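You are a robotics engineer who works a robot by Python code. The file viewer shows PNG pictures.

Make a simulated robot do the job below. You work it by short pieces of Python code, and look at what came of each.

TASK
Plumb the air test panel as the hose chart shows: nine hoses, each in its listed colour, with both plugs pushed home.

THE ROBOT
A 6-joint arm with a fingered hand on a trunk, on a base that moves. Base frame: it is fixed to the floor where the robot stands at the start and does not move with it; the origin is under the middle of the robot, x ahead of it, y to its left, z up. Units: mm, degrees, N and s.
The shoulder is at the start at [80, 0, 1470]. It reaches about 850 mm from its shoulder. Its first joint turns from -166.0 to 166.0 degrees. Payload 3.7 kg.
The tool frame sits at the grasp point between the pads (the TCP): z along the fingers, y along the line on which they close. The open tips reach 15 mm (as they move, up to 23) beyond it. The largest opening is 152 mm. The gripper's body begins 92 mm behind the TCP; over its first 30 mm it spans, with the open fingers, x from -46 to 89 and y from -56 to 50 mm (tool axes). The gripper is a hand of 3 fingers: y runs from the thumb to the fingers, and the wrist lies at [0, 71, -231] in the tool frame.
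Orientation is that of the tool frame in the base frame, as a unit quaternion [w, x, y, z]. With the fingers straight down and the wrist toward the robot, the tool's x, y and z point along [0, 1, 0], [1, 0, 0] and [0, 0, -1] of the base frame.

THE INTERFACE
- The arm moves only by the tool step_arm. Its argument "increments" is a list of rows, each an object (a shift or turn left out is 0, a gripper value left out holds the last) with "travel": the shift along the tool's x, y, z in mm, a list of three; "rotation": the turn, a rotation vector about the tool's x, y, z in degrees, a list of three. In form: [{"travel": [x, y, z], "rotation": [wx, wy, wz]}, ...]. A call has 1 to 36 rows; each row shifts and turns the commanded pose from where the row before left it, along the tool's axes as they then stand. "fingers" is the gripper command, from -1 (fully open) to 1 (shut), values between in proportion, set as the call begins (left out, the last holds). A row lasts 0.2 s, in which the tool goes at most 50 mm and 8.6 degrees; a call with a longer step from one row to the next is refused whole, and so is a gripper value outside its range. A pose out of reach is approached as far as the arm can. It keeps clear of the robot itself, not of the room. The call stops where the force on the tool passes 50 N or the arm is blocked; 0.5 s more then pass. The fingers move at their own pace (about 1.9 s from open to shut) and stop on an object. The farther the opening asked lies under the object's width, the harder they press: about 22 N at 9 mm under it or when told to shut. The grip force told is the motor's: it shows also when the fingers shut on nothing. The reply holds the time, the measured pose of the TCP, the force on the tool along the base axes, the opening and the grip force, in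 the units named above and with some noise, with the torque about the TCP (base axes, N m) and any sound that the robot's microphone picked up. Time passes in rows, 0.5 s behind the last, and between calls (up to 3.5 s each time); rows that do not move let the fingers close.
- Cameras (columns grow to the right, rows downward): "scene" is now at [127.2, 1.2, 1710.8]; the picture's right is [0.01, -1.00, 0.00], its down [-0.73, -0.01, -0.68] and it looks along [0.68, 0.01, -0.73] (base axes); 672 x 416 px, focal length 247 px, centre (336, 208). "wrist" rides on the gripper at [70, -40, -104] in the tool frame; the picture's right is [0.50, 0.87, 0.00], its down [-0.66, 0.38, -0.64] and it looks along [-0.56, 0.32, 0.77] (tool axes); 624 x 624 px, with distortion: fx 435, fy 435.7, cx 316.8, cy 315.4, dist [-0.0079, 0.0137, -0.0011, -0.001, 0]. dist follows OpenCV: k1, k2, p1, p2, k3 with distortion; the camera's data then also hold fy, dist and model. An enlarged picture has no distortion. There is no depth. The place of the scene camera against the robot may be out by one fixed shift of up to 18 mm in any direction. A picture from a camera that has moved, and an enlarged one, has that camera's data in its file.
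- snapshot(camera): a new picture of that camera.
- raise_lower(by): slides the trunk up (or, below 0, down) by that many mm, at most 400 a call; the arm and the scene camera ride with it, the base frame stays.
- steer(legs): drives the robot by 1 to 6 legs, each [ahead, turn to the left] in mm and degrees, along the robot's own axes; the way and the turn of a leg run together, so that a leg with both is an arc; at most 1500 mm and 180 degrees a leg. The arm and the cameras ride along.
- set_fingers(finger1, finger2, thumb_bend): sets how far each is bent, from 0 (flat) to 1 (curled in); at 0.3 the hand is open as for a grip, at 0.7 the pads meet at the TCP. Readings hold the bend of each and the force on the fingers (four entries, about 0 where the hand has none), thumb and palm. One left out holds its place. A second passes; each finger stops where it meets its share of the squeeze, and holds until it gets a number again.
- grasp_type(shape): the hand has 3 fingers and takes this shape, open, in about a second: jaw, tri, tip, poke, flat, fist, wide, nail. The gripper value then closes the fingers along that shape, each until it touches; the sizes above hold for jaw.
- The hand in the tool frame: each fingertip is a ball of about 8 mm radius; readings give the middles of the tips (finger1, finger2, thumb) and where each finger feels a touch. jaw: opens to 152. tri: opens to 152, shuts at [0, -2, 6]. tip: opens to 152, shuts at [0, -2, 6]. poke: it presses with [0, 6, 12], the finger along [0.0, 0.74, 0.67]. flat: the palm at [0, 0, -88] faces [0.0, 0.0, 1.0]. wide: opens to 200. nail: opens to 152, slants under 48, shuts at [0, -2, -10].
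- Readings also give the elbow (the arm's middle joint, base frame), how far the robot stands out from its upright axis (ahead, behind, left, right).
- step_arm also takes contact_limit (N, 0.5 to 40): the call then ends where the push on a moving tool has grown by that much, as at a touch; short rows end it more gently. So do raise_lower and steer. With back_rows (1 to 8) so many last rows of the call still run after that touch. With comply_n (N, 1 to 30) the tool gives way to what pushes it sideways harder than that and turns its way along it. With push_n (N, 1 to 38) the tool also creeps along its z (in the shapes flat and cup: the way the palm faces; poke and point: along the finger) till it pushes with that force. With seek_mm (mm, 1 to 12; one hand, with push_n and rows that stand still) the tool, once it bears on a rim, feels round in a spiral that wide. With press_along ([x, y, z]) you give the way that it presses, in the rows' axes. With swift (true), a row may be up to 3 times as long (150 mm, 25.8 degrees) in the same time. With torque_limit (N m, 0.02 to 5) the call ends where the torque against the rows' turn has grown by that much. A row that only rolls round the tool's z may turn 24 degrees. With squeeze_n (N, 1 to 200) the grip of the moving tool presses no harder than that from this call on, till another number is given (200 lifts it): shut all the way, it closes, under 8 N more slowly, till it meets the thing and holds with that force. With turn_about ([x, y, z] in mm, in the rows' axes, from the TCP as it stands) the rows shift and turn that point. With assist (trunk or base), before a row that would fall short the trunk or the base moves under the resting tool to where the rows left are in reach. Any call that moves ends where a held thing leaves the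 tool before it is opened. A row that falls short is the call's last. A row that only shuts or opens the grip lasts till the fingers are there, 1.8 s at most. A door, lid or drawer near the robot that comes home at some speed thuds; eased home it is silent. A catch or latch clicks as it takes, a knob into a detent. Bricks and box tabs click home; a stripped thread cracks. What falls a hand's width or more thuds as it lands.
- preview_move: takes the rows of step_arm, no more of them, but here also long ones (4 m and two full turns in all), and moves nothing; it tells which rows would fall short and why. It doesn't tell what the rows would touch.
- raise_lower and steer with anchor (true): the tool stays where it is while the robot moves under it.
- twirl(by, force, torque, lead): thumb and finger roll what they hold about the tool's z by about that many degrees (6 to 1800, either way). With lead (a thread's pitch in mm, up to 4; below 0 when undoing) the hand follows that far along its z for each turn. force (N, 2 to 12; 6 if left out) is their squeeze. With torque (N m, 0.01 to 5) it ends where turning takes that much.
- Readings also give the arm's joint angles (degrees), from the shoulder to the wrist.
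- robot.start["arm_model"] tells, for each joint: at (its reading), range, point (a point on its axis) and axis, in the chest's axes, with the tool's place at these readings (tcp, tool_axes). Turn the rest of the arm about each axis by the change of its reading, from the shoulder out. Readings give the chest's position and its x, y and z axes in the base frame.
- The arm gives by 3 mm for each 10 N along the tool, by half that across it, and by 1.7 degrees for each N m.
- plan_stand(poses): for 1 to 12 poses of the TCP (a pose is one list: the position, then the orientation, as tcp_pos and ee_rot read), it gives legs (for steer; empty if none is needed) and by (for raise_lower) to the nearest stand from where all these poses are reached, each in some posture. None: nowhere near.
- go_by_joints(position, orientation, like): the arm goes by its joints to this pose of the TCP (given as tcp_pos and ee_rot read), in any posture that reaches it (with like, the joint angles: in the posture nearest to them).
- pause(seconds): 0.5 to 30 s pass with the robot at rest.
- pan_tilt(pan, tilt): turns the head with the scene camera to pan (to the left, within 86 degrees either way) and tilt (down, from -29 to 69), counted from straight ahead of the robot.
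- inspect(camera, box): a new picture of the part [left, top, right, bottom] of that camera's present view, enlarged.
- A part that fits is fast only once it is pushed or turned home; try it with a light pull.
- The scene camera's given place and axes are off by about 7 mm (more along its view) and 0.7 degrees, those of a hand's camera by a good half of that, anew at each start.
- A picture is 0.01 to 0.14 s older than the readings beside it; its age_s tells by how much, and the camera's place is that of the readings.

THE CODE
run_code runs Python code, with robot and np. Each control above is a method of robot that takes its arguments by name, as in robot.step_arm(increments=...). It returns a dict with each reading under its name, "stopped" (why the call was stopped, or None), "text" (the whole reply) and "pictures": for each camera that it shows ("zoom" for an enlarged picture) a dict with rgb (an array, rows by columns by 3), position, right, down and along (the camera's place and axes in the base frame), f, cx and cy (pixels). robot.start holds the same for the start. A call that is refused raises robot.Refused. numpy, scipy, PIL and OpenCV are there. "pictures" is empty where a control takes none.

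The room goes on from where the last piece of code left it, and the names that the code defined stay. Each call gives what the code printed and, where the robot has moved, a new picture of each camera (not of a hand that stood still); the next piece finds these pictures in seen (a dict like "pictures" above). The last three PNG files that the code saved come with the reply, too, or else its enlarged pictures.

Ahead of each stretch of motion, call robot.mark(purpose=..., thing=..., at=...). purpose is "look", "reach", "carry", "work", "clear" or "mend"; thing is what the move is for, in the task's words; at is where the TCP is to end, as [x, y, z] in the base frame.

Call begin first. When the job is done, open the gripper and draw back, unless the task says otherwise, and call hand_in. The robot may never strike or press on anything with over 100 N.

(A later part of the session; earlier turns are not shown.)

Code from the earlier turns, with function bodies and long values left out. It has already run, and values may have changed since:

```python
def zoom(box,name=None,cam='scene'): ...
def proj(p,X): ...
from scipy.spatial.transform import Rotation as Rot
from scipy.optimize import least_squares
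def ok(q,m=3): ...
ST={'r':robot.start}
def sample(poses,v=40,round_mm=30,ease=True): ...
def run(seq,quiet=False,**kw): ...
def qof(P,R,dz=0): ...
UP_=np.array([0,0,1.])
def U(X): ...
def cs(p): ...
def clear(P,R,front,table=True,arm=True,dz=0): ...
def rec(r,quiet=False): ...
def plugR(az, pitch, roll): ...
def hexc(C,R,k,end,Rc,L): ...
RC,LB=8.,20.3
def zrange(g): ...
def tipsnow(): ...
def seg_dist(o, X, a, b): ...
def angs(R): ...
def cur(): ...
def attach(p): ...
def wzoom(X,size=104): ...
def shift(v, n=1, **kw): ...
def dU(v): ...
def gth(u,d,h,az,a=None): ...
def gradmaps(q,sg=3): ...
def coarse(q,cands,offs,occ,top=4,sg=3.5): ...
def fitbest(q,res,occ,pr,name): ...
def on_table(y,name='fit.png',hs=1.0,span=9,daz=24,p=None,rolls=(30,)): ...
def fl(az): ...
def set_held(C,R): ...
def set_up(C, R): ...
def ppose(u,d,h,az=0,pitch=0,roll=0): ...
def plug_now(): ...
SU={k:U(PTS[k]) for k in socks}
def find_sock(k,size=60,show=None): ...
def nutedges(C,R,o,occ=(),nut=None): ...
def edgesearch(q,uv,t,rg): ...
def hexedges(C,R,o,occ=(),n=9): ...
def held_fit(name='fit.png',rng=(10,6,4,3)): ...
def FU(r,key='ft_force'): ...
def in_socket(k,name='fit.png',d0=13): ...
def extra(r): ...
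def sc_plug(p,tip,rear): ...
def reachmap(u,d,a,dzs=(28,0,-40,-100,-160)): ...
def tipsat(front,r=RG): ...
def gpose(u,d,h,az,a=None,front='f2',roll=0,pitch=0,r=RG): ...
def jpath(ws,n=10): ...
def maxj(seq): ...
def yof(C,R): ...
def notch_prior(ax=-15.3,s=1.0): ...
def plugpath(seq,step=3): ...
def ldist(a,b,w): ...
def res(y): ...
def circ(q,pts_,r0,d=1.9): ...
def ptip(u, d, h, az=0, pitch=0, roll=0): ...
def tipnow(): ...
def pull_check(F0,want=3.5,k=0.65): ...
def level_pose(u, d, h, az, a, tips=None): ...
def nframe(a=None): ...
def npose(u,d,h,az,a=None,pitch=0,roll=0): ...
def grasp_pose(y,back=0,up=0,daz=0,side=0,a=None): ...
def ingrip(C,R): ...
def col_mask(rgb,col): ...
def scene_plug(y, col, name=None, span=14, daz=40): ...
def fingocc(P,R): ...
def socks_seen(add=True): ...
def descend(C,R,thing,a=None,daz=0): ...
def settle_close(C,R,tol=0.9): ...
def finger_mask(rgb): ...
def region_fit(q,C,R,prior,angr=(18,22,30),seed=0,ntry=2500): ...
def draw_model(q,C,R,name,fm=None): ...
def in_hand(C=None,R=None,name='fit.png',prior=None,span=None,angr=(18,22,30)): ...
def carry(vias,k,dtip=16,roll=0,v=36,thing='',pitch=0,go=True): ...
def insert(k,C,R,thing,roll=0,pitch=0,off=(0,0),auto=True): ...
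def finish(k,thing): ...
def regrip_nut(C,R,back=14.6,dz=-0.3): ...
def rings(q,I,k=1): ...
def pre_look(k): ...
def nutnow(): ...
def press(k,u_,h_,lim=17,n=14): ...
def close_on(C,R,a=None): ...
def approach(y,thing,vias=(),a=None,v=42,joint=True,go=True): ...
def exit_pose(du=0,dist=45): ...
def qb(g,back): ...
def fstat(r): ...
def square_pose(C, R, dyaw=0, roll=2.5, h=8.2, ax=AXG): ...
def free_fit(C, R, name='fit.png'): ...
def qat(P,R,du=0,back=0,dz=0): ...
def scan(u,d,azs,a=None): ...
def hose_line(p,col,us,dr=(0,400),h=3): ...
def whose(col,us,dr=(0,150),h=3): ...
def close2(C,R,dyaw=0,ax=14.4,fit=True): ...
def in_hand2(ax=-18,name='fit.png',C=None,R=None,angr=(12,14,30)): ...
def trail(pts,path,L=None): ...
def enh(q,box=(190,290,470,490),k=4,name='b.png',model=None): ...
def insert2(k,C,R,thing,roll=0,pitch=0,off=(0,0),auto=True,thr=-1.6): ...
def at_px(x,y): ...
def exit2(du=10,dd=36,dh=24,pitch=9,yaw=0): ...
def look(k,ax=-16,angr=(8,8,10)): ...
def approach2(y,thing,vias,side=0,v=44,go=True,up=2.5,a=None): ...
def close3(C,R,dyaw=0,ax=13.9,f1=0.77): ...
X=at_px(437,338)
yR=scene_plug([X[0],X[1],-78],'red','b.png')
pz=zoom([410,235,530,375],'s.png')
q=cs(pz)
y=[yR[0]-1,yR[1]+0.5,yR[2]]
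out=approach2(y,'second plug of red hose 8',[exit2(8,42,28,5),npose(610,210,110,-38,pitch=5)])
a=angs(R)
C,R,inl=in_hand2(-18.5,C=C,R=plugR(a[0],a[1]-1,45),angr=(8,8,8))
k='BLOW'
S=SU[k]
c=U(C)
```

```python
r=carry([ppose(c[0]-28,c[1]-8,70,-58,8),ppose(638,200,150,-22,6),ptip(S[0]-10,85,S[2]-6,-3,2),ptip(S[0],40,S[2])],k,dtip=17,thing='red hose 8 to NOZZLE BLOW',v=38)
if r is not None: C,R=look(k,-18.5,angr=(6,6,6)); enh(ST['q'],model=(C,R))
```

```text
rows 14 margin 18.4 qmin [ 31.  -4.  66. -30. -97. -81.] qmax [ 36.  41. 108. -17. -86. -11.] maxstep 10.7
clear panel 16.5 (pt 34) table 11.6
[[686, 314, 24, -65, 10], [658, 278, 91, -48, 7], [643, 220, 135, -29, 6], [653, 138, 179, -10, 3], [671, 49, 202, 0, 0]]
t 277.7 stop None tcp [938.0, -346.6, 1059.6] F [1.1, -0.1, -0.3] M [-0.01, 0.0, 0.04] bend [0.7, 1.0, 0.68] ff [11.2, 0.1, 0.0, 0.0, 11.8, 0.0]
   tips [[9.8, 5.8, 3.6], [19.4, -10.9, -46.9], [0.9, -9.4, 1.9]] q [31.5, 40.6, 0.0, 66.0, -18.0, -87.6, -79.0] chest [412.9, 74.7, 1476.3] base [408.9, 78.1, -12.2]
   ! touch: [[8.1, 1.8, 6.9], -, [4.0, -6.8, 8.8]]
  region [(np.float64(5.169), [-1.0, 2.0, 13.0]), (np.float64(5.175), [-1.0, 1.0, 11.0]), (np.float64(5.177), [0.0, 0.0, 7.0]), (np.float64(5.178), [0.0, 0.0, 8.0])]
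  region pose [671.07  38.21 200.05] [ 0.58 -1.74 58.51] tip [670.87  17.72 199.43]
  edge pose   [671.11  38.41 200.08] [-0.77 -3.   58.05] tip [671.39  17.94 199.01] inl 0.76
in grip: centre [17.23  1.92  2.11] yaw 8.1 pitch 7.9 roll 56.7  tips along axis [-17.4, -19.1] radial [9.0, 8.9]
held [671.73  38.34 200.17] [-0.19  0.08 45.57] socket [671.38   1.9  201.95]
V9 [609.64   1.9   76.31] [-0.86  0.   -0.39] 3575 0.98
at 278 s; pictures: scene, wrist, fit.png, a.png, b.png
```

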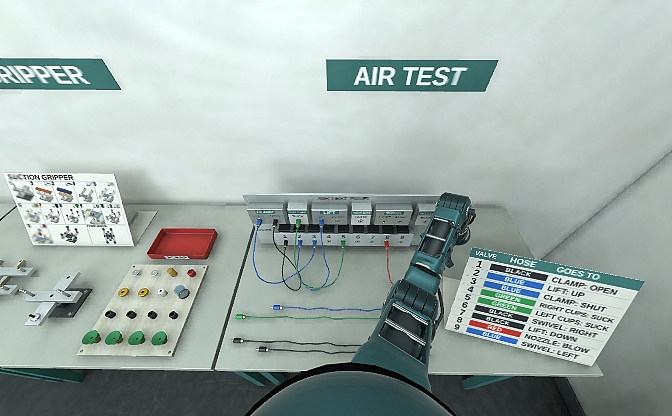

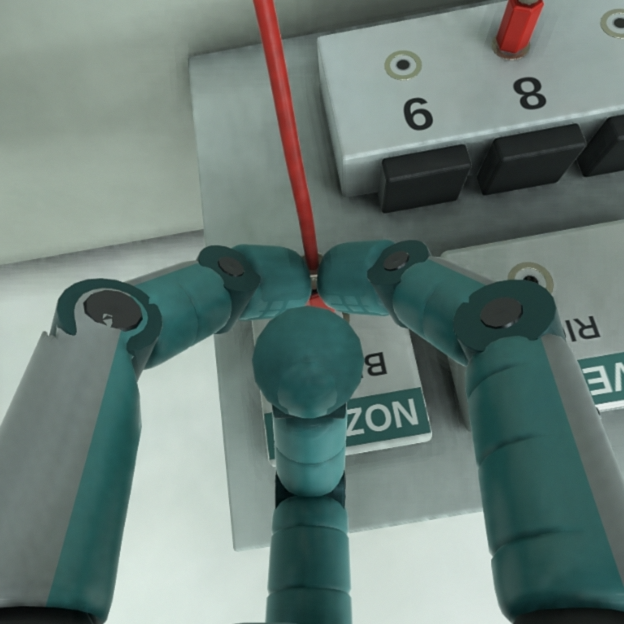

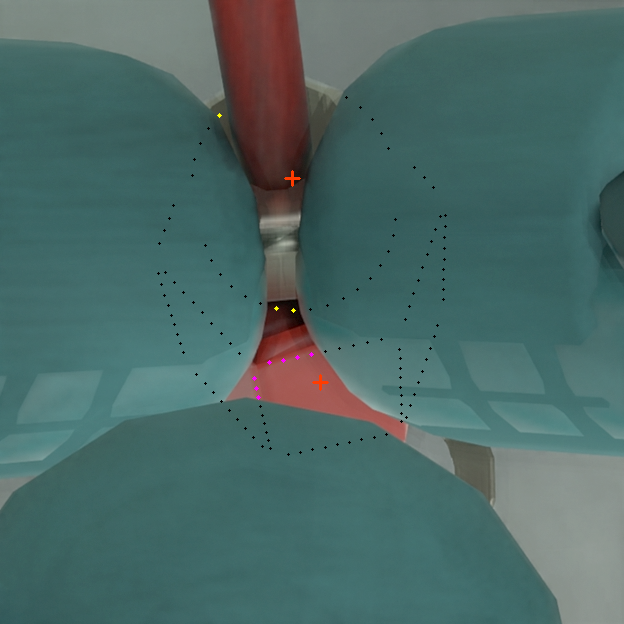

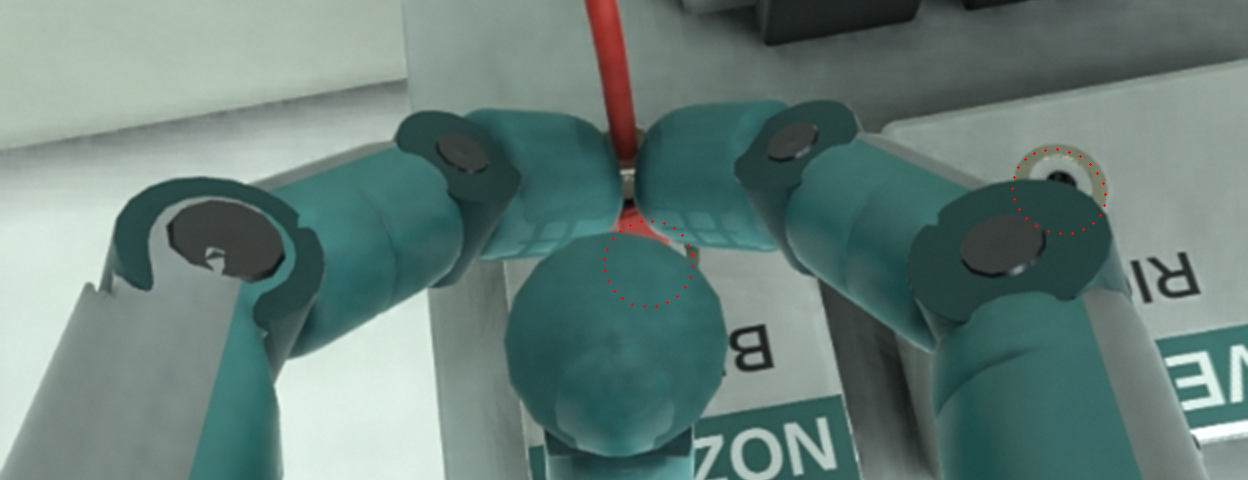

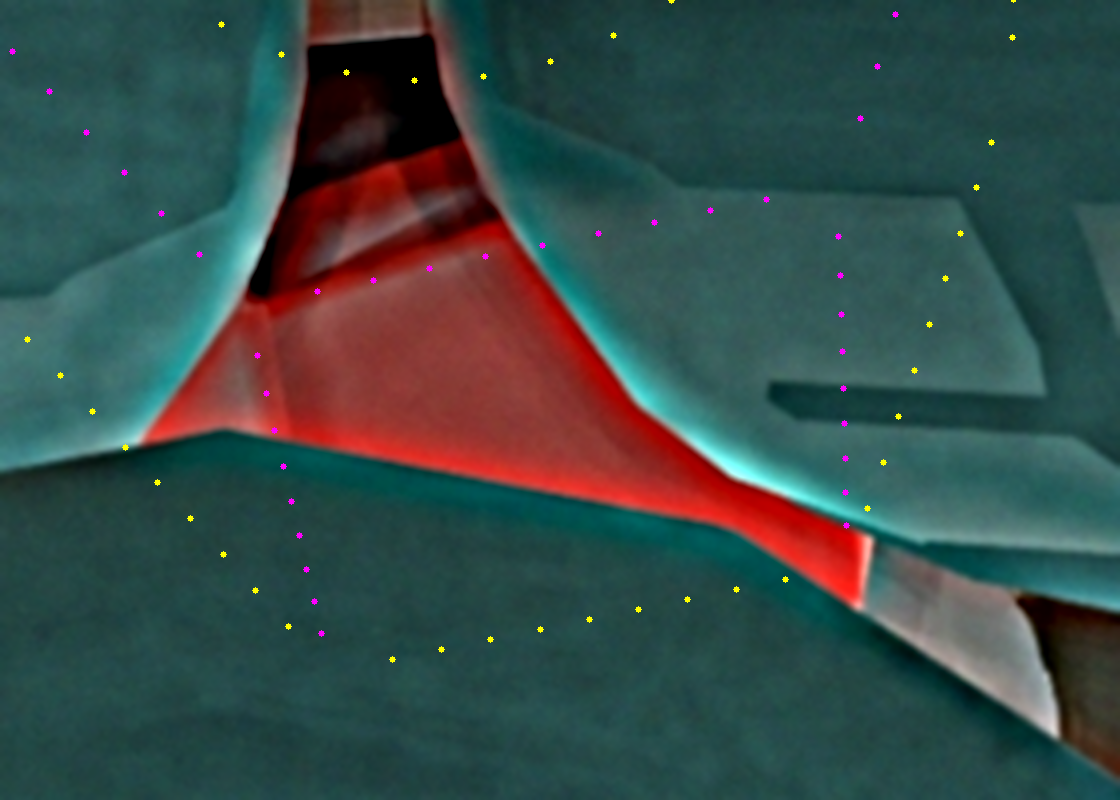

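```python
C0,R0_=plug_now(); N=C0-R0_[:,0]*15; R=plugR(-0.7,2.2,50); C=N+R[:,0]*15; enh(ST['q'],model=(C,R))
SU['BLOW']=np.array([670.6,1.9,200.9])
done=insert2('BLOW',C,R,'press red hose 8 home in NOZZLE BLOW',off=(0,0.2))
print(done)
if done: finish('BLOW','red hose 8 in NOZZLE BLOW')
```

```text
end clearance 7.2 [ 30.  47.  53. -20. -84. -77.]
rows 11 margin 27.5 qmin [ 30.  42.  54. -19. -87. -79.] qmax [ 31.  47.  64. -18. -84. -77.] maxstep 2.3
STOPPED stopped in row 11: the force on the tool changed by as much as was asked; the commanded pose now lies on the row's line, as far along as the tool got
fed: F [-0.75  3.04  0.1 ] tip [670.1   -3.14 202.81] socket [670.6   1.9 200.9] None
nut [670.11  32.86 202.9 ] corr 0.5 -1.7
STOPPED stopped in row 14: the force on the tool changed by as much as was asked; the commanded pose now lies on the row's line, as far along as the tool got
pressed: F [-1.92  6.99  2.9 ] nut [672.16  25.83 199.28] heard snap ff [15.9, 0.1, 0.0, 0.0, 12.5, 0.0]
True
pull [-0.64 -2.18  1.83] ff [12.4, 0.0, 0.0, 0.0, 11.8, 0.0] tips [[660.4, 28.9, 204.4], [679.2, 29.7, 202.7]] None
[[19.4, 11.2, 6.3], [19.4, -10.9, -46.9], [-0.6, -19.8, -0.2]] None
in socket [670.57  11.31 201.67] [ 0.93  2.77 49.41] inl 0.90 sc 0.63 pin at face [-0.18  0.01  1.22]
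at 286 s; pictures: scene, wrist, b.png, a.png
```

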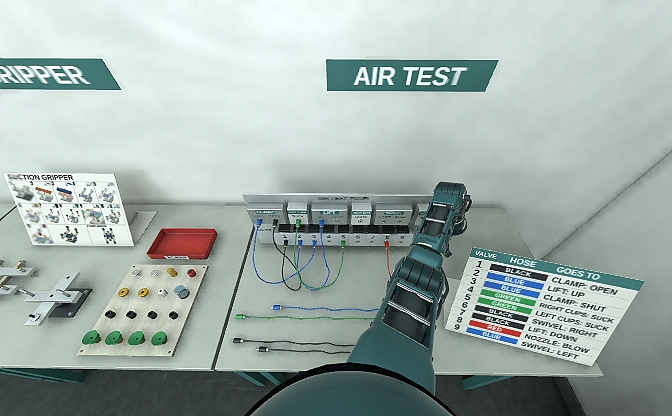

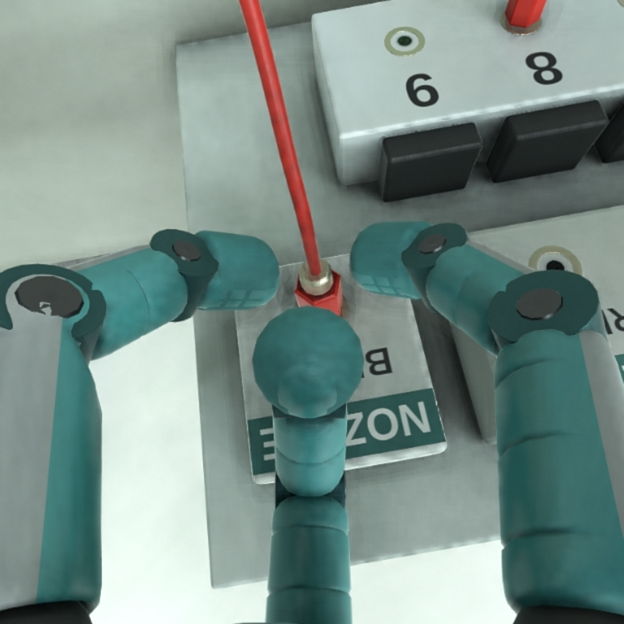

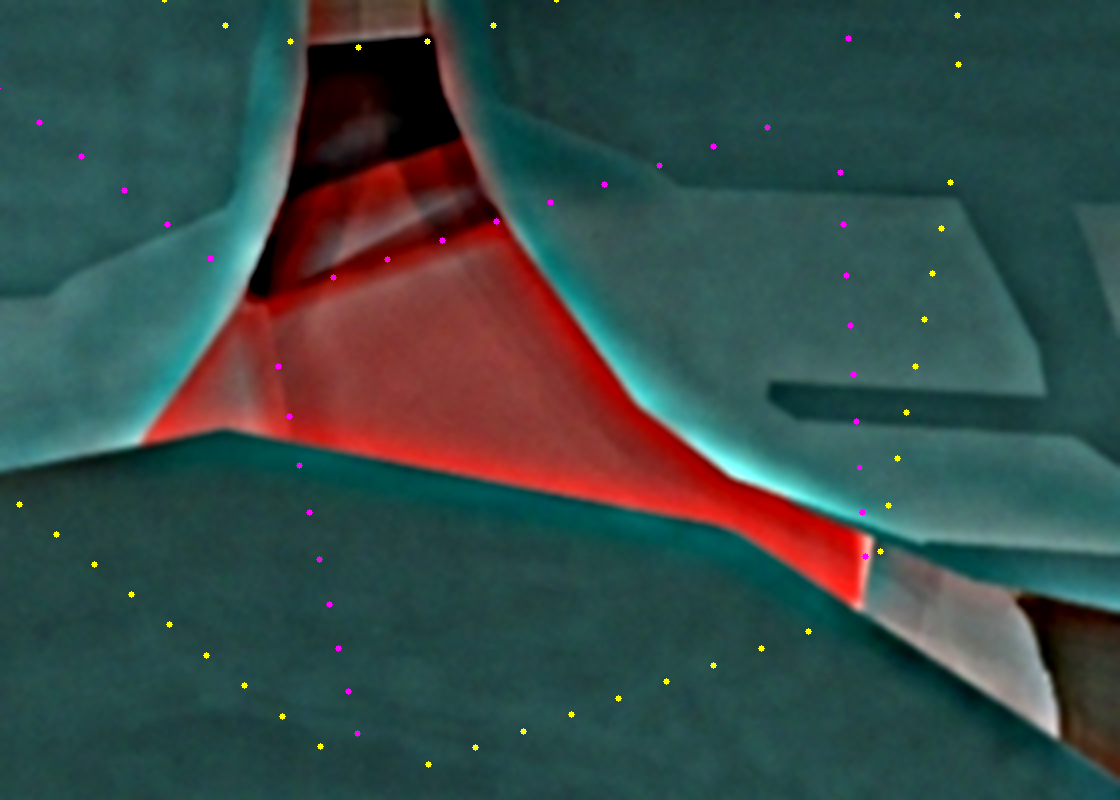

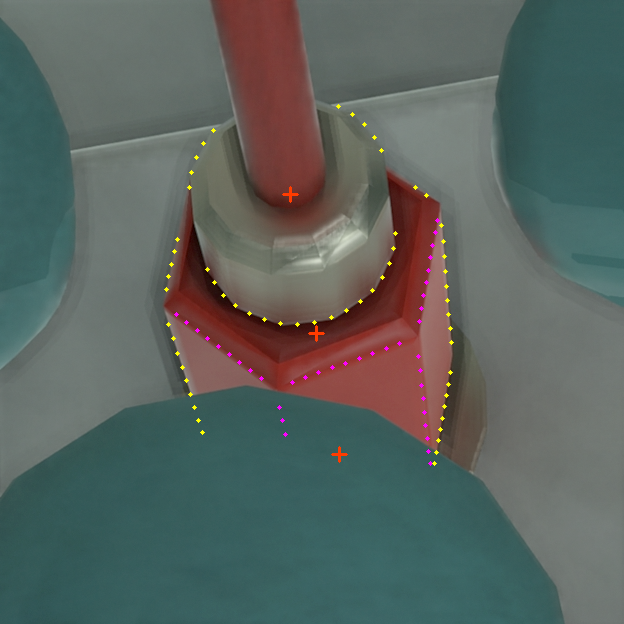

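```python
X=at_px(238,341); yH=scene_plug([X[0],X[1],90],'black','b.png')
y=[yH[0]+0.5,yH[1]+0.5,yH[2]]
out=approach2(y,'left plug of black hose 6',[exit2(-4,42,26,8),npose(520,170,215,10,pitch=14),npose(260,280,130,55,pitch=8)],v=46)
p=zoom([225,185,485,385],'s.png')
```

```text
scene plug [ 53.17 334.37  90.  ] score 0.54
rows 19 margin 24.4 qmin [ -37.  -16.   63.  -18.  -91. -108.] qmax [ 35.  43. 121.  10. -52. -79.] maxstep 17.9
clear panel 22.1 (pt 34) table 2.6
[[671, 43, 217], [626, 95, 214], [553, 146, 213], [474, 173, 206], [391, 193, 180], [314, 233, 156], [245, 278, 128], [165, 291, 89], [90, 326, 57], [69, 332, 20]]
[-0.74 -0.55  0.  ] [0.0, 0.1, 0.0, 0.0, 0.0, 0.0] [[76.0, 354.2, 11.0], [74.6, 316.7, 11.4]]
plug [ 54.29 333.53   8.04] [89.38  0.01 30.37] inliers 0.96 score 0.80
in grip: centre [16.77 -2.78 -5.29] yaw -0.9 pitch -0.2 roll 30.1  tips along axis [-21.9, -20.1] radial [20.6, 17.3]
at 291 s; pictures: scene, wrist, b.png, fit.png, s.png
```

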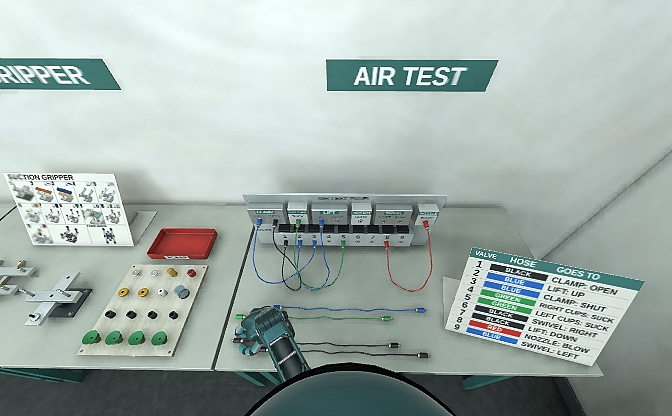

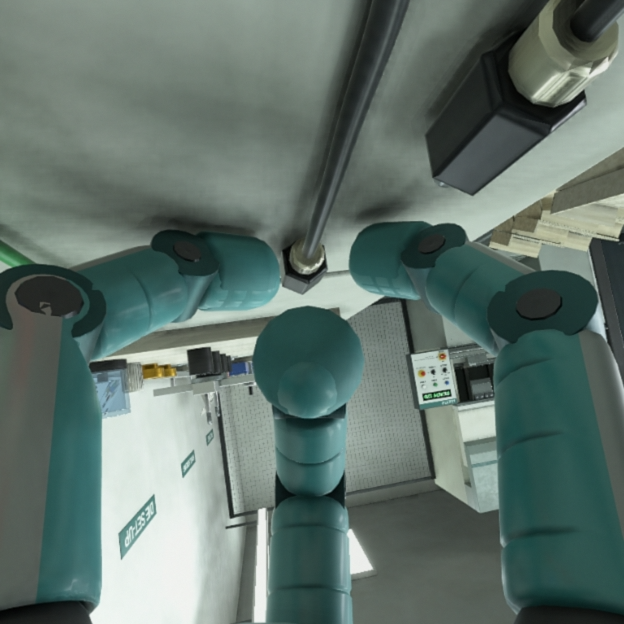

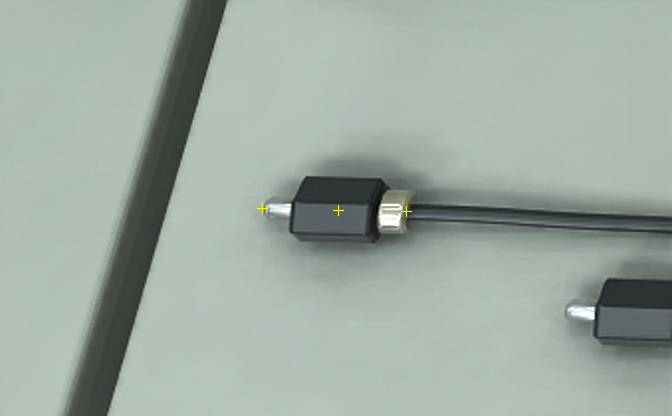

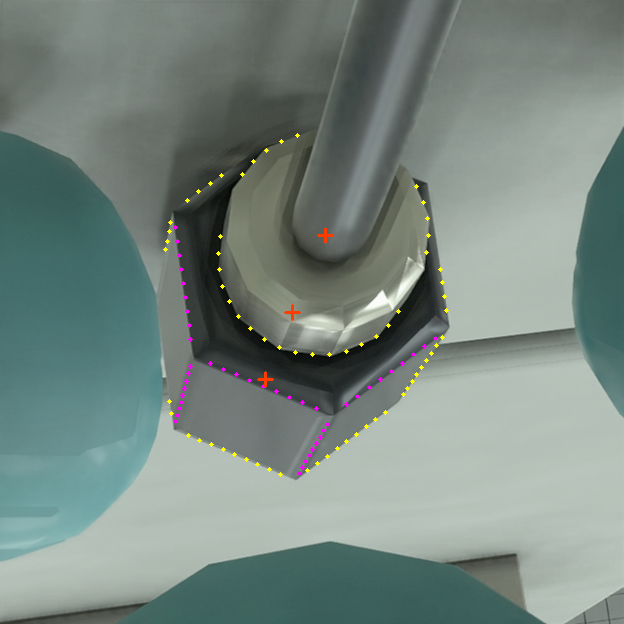

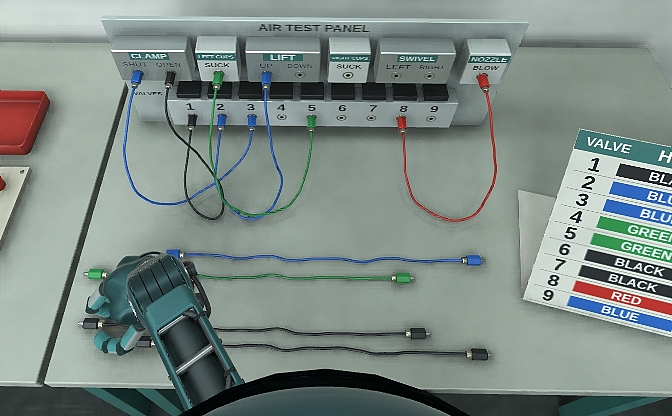

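```python
def refit(C,R):
    # pick the depth prior from the tips' distance and try both rolls
    dist=np.linalg.norm(np.subtract(*tipsnow())); ax=-18.5 if dist<19.3 else -16.5; a=angs(R)
    print('tips apart %.1f'%dist)
    if ax<-18: C,R,inl=in_hand2(ax,C=C,R=plugR(a[0],a[1],45),angr=(8,8,9))
    enh(ST['q'],model=(C,R)); set_held(C,R); set_up(C,R); return C,R
C,R=out; C,R,inl=close3(C,R,dyaw=0); C,R=refit(C,R)
```

```text
trim [-3.38 -2.91 -3.78] [ -36.    0.   82.    3.  -52. -105.] clear 254
[-0.36 -0.23 -0.4 ] [0.2, 0.0, 0.1, 0.0, 0.0, 0.0] tips [[-16.3, 13.7, 0.0], [-15.8, -15.6, 1.7]]
[-0.07 -0.02  0.46] [13.5, 0.0, 0.0, 0.0, 14.1, 0.0] [0.7, 1.0, 0.68] [8.8 4.5 2.7] [  0.3 -10.8   3.4] diff [ 8.5 15.3 -0.7] [[69.8, 339.7, 12.4], [67.8, 322.7, 8.7]]
  region [(np.float64(3.514), [-12.0, 9.0, -26.0]), (np.float64(3.549), [-0.0, -1.0, 30.0]), (np.float64(3.55), [3.0, -3.0, -30.0]), (np.float64(3.552), [7.0, -4.0, -27.0])]
  region pose [ 52.55 332.11   7.12] [91.48 -7.36  7.12] tip [ 32.22 332.63   4.49]
  edge pose   [ 52.72 333.14   7.38] [95.53 -6.46  9.01] tip [ 32.44 335.1    5.08] inl 0.86
in grip: centre [15.51 -0.1  -2.28] yaw 6.1 pitch -6.7 roll 7.3  tips along axis [-16.8, -16.1] radial [8.7, 9.0]
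pinch mid in plug frame [-16.44  -0.21   1.37]
tips apart 17.5
  region [(np.float64(2.629), [-1.0, -1.0, 15.0]), (np.float64(2.648), [-0.0, -0.0, 11.0]), (np.float64(2.651), [1.0, 1.0, 11.0]), (np.float64(2.653), [-6.0, -7.0, 9.0])]
  region pose [ 50.7  332.89   6.95] [93.68 -6.48 60.17] tip [ 30.38 334.2    4.64]
  edge pose   [ 50.75 334.45   7.09] [98.47 -6.7  60.16] tip [ 30.61 337.45   4.7 ] inl 0.91
in grip: centre [17.46  1.24 -2.61] yaw 9.1 pitch -7.1 roll 58.5  tips along axis [-18.6, -18.6] radial [8.6, 9.2]
at 293 s; pictures: scene, wrist, fit.png, b.png
```

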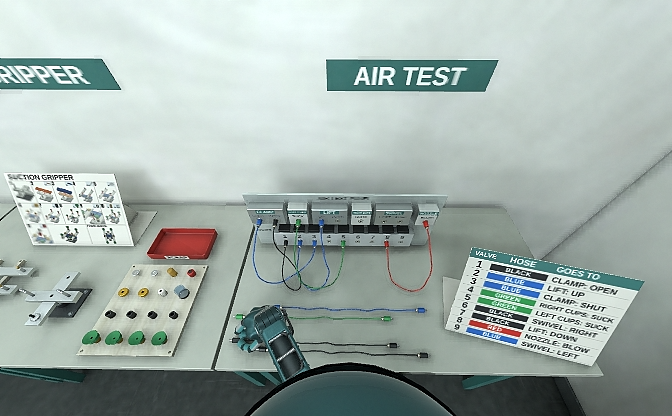

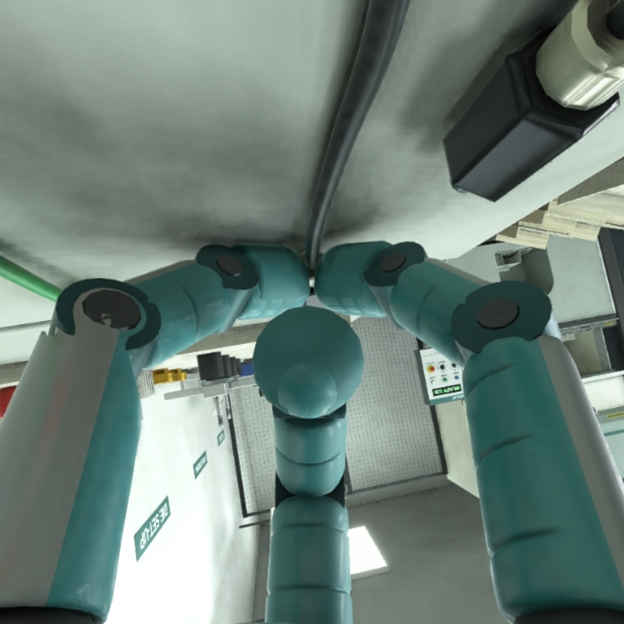

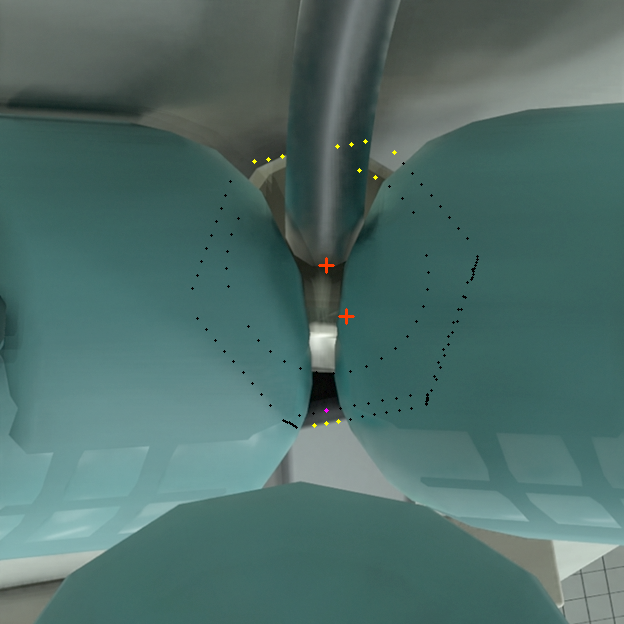

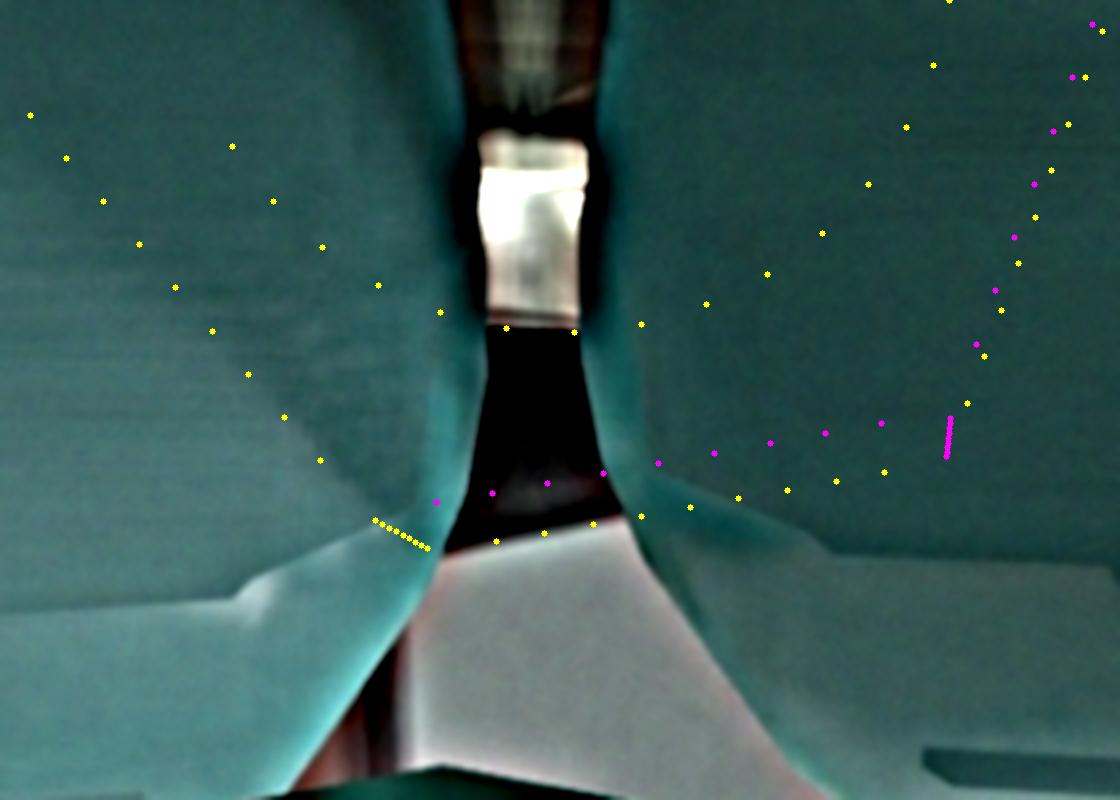

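```python
robot.mark(purpose='mend',thing='grip the black plug of hose 6 lower on its nut',at=[float(x) for x in cur()[0]-UP_*2])
r=rec(robot.set_fingers(finger1=0.635,thumb_bend=0.625),quiet=True); fstat(r)
C,R,p=on_table([52,333,93],span=5,daz=15,rolls=(0,15,30,45)); ingrip(C,R)
```

```text
[-0.18  0.33  2.07] [0.0, 0.0, 0.2, 0.1, 0.0, 0.0] [0.63, 1.0, 0.61] [20.  11.   4.4] [ -0.5 -13.1  -5.4] diff [20.5 24.1  9.8] [[74.3, 351.3, 9.1], [73.6, 318.7, 14.5]]
plug [ 49.92 333.34   8.46] [92.05  0.09 30.25] inliers 0.95 score 0.76
in grip: centre [18.12  0.13 -1.51] yaw 2.8 pitch -0.1 roll 28.6  tips along axis [-23.7, -24.2] radial [18.8, 15.1]
at 295 s; pictures: scene, wrist, fit.png
```

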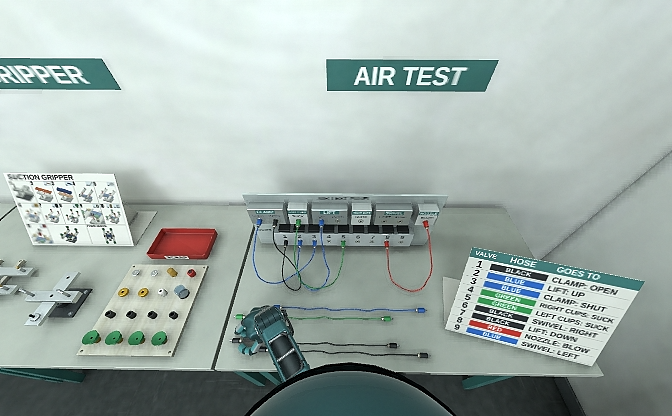

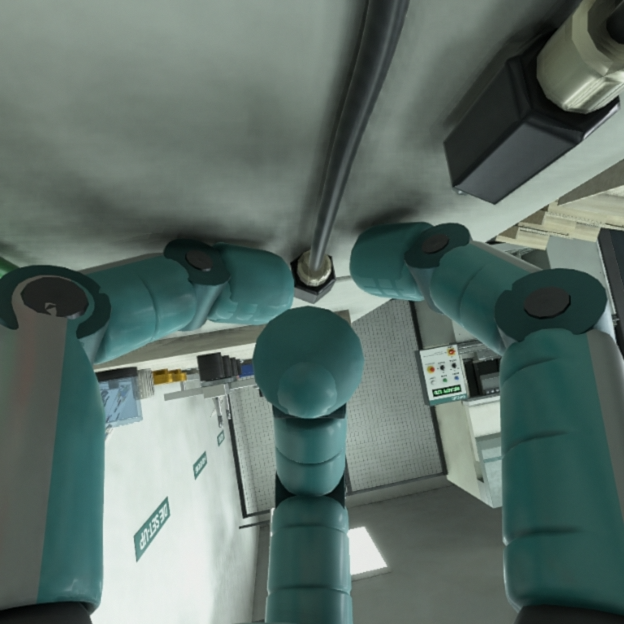

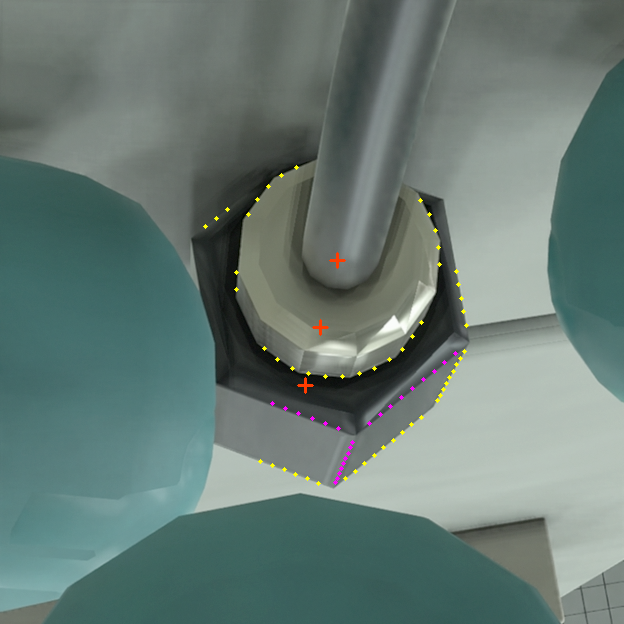

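```python
def close4(C,R,dyaw=0,ax=14.2,f1=0.76,sink=1.6):
    r=rec(robot.set_fingers(finger1=0.65,thumb_bend=0.635),quiet=True); print('half',r['fingertips'][0],r['fingertips'][2])
    if r['fingertips'][2][2]<-2.8: print('thumb curled'); return None
    g=square_pose(C,R,dyaw=dyaw,roll=0.5,h=U(C)[2]-sink,ax=ax); q_=qof(*g)
    print('trim',U(g[0])-U(cur()[0]),q_.round(),'clear %.0f'%clear(*g,'f2')[0][0])
    assert ok(q_,1)
    Rp=plugR(angs(R)[0],0,0); tp=lambda:np.array([Rp.T@(cur()[0]+cur()[1]@t-C) for t in tipsnow()])
    r=run(sample([cur(),g],v=6,ease=False),quiet=True); print(FU(r),r['finger forces'],'tips',tp().round(1).tolist()); t=tp().mean(0)
    if (t[2]>0.6 and FU(r)[2]<1.0) or t[0]<-18.3:
        P,Rt=cur(); r=run([(P-UP_*max(0,t[2]+0.3)+Rp[:,0]*(-16.6-t[0]),Rt)],quiet=True); print('  again',FU(r),'tips',tp().round(1).tolist())
    r=rec(robot.set_fingers(finger1=f1,thumb_bend=0.67),quiet=True); fstat(r)
    if min(r['finger forces'][0],r['finger forces'][4])<9.5:
        r=rec(robot.set_fingers(finger1=0.775,thumb_bend=0.675),quiet=True); fstat(r)
    dist=np.linalg.norm(np.subtract(*tipsnow())); nar=dist<19.3; print('tips apart %.1f'%dist)
    P,Rt=cur(); c,G=nframe(); R0=Rt@G@Rot.from_euler('ZYX',[8.5,-8,45 if nar else 27],degrees=True).as_matrix()
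    C,R,inl=in_hand2(-18.5 if nar else -16.5,C=C,R=R0,angr=(7,6,14)); P,Rt=cur(); print('pinch mid in plug frame',R.T@(P+Rt@np.mean(tipsnow(),axis=0)-C))
    enh(ST['q'],model=(C,R)); set_held(C,R); set_up(C,R); return C,R
P,Rt=cur(); r=run([(P+UP_*3.2+R[:,0]*1.5,Rt)],quiet=True); print(FU(r),r['fingertips'])
o=close4(C,R,dyaw=-2)
if o: C,R=o
```

```text
[ 0.82  0.02 -0.2 ] [[19.1, 10.9, 6.2], [19.4, -10.9, -46.9], [0.1, -9.7, -5.4]]
half [14.9, 8.7, 5.5] [-0.7, -13.7, -0.5]
trim [-2.08 -0.35 -5.54] [ -37.    1.   81.    2.  -51. -105.] clear 254
[0.65 0.16 3.3 ] [2.6, 0.2, 0.1, 0.0, 0.0, 0.0] tips [[-17.1, 13.7, 0.3], [-17.2, -14.2, 2.0]]
[0.08 0.36 0.93] [9.6, 0.0, 0.0, 0.0, 10.1, 0.0] [0.67, 1.0, 0.67] [12.9  8.3  5.6] [-0.3 -8.1 -0.2] diff [13.2 16.4  5.8] [[66.1, 345.4, 7.4], [65.1, 323.8, 10.5]]
tips apart 21.8
  region [(np.float64(5.674), [4.0, 6.0, 1.0]), (np.float64(5.681), [1.0, 2.0, 0.0]), (np.float64(5.695), [1.0, 1.0, -1.0]), (np.float64(5.702), [0.0, -2.0, -5.0])]
  region pose [ 48.94 336.87   9.83] [105.07   3.96  27.24] tip [ 29.19 342.19  11.25]
  edge pose   [ 49.11 336.91  10.08] [105.07   3.76  24.02] tip [ 29.35 342.23  11.43] inl 0.79
in grip: centre [15.39  3.61  3.04] yaw 14.9 pitch 3.9 roll 23.5  tips along axis [-14.3, -18.8] radial [12.7, 8.7]
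pinch mid in plug frame [-16.55   1.84  -0.9 ]
at 298 s; pictures: scene, wrist, fit.png, b.png
```

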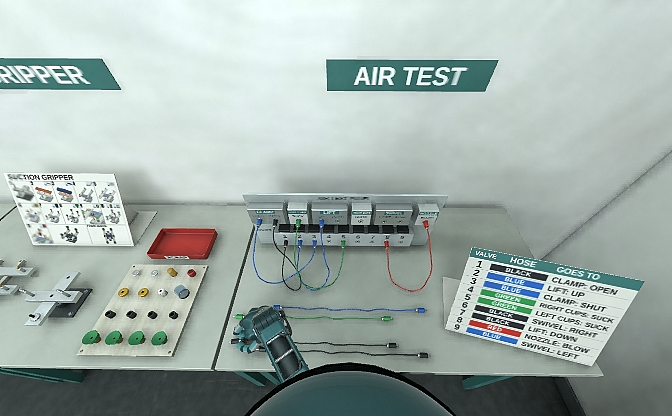

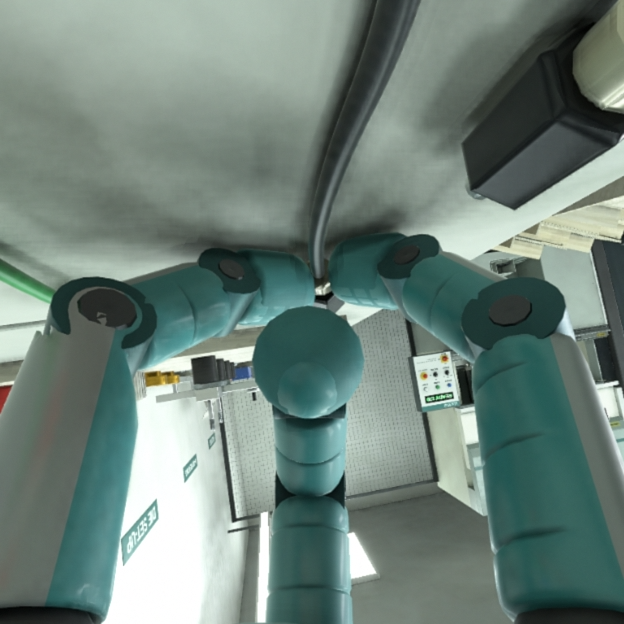

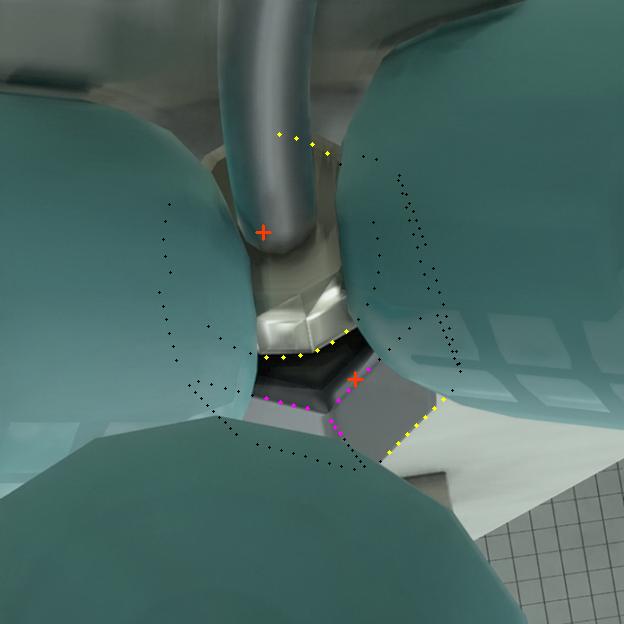

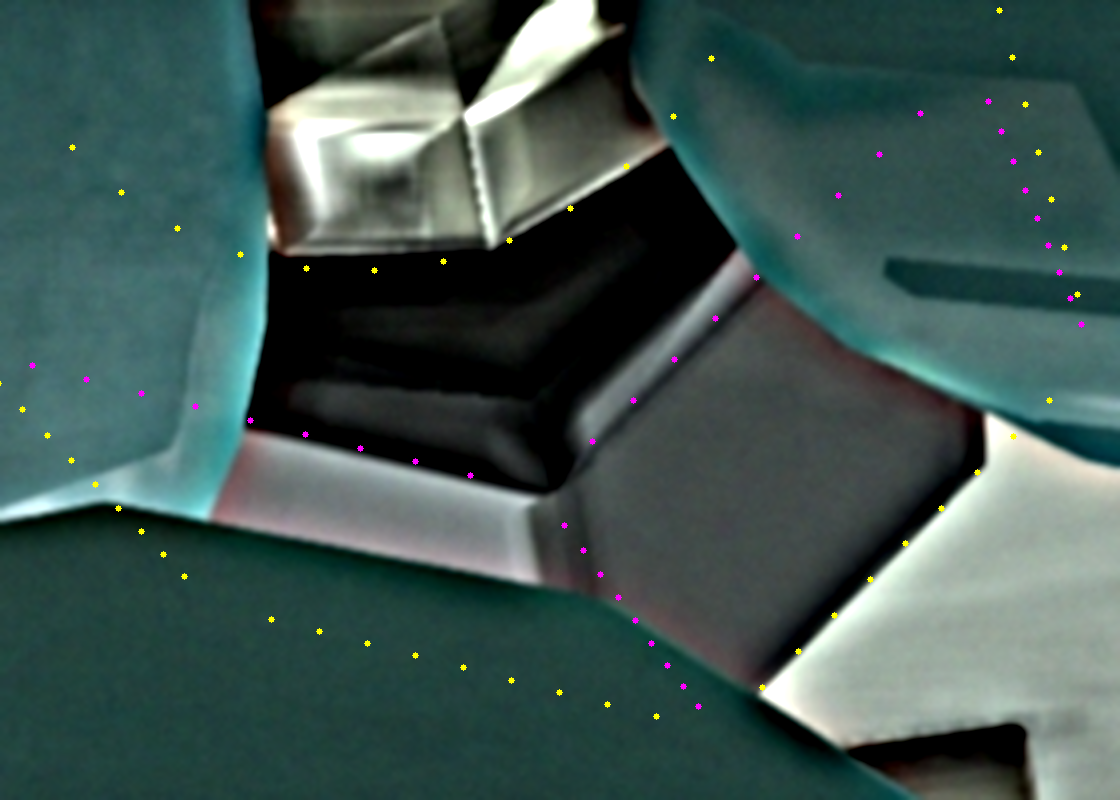

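```python
def man_fit(C,R,feat,ax=-16.5,box=(190,290),k=4):
    # feat: dict of picked points in the enhanced picture: near (ridge start), ridge, nearR, nearL, far, sideR, farv
    q=ST['q']; pr=notch_prior(ax,0.5); cv=lambda p:np.array([p[0]/k+box[0]-.5,p[1]/k+box[1]-.5])
    V=lambda C,R,j,e:proj(q,hexc(C,R,j,e,RC,LB-1.4))
    j=int(np.argmin([np.linalg.norm(V(C,R,j,-1)-cv(feat['near'][0])) for j in range(6)])); jr=j+1 if V(C,R,j+1,-1)[0]>V(C,R,j-1,-1)[0] else j-1; jl=2*j-jr
    def pose(x): R1=R@Rot.from_euler('ZYX',x[3:],degrees=True).as_matrix(); return C-R[:,0]*12+x[:3]+R1[:,0]*12,R1
    def dl(p,a,b): t=(b-a)/np.linalg.norm(b-a); return (cv(p)-a)@np.array([-t[1],t[0]])
    def res(x):
        C1,R1=pose(x); v=lambda j,e:V(C1,R1,j,e); o=[pr(C1,R1)[0]]+list(x[3:]/np.array([8,6,15]))
        for n,ps in feat.items():
            for p in ps:
                if n=='near': o+=list((v(j,-1)-cv(p))/1.5)
                elif n=='farv': o+=list((v(jr,1)-cv(p))/2)
                else:
                    a,b={'ridge':(v(j,-1),v(j,1)),'nearR':(v(j,-1),v(jr,-1)),'nearL':(v(j,-1),v(jl,-1)),'far':(v(j,1),v(jr,1)),'sideR':(v(jr,-1),v(jr,1))}[n]; o.append(dl(p,a,b)/1.2)
        return np.array(o)
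    s=least_squares(res,np.zeros(6)); C1,R1=pose(s.x); print('manual',U(C1),angs(R1),'rms %.2f'%np.sqrt(np.mean(s.fun**2))); ingrip(C1,R1); return C1,R1
C,R=man_fit(C,R,{'near':[(553,497)],'ridge':[(573,590)],'nearR':[(760,285)],'nearL':[(250,432)],'far':[(765,690)],'farv':[(990,470)]})
set_held(C,R); set_up(C,R)
k='V6'; S=SU[k]; c=U(C)
r=carry([ppose(c[0]+15,c[1]-20,75,85,7),ppose(220,235,130,42,7),ppose(410,140,108,8,3),ptip(S[0]+2,60,S[2]+3,0),ptip(S[0],38,S[2])],k,thing='black hose 6 to valve 6',v=38)
if r is not None: C,R=look(k,-16.5,angr=(6,6,10)); enh(ST['q'],model=(C,R))
```

```text
manual [ 49.16 335.81  11.03] [99.73  8.61 22.29] rms 0.46
in grip: centre [15.33  2.52  3.99] yaw 9.6 pitch 8.8 roll 21.7  tips along axis [-15.4, -17.6] radial [12.4, 9.4]
rows 19 margin 25.8 qmin [ -38.  -10.   68.  -26.  -89. -102.] qmax [  5.  24. 119.  -0. -54. -48.] maxstep 11.8
clear panel 35.7 (pt 8) table 8.3
[[52, 332, 23, 97, 8], [88, 303, 84, 78, 7], [161, 265, 109, 58, 7], [242, 224, 127, 38, 7], [345, 172, 116, 20, 4], [431, 106, 92, 3, 1], [445, 37, 77, 0, 0]]
t 302.5 stop None tcp [989.1, -128.4, 934.6] F [-0.2, -0.2, 0.2] M [-0.03, 0.02, -0.01] bend [0.67, 1.0, 0.68] ff [9.8, 0.1, 0.0, 0.0, 10.3, 0.0]
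   tips [[12.9, 8.3, 5.6], [19.4, -10.9, -46.9], [-0.3, -8.1, -0.2]] q [4.9, 23.0, 0.0, 69.2, -25.7, -82.0, -47.6] chest [412.7, 75.2, 1476.2] base [408.9, 78.1, -12.2]
   ! touch: [[9.3, 3.2, 5.2], -, [4.7, -5.1, 5.5]]
  region [(np.float64(5.228), [6.0, -12.0, -2.0]), (np.float64(5.232), [6.0, -13.0, -1.0]), (np.float64(5.235), [6.0, -11.0, -0.0]), (np.float64(5.276), [4.0, -6.0, -1.0])]
  region pose [444.95  38.58  80.82] [ 1.1  13.49 20.61] tip [444.57  18.65  85.6 ]
  edge pose   [444.76  39.    80.98] [ 1.86 12.97 22.91] tip [444.11  19.03  85.58] inl 0.55
in grip: centre [14.35  3.43  7.57] yaw 11.8 pitch 21.3 roll 21.9  tips along axis [-15.5, -17.6] radial [11.9, 9.8]
held [445.77  38.72  77.31] [-0.13  0.36 22.42] socket [445.35   1.9   76.7 ]
V4 [335.19   1.9   76.28] [-0.06  0.   -0.42] 6470 0.99
at 303 s; pictures: scene, wrist, fit.png, a.png, b.png
```

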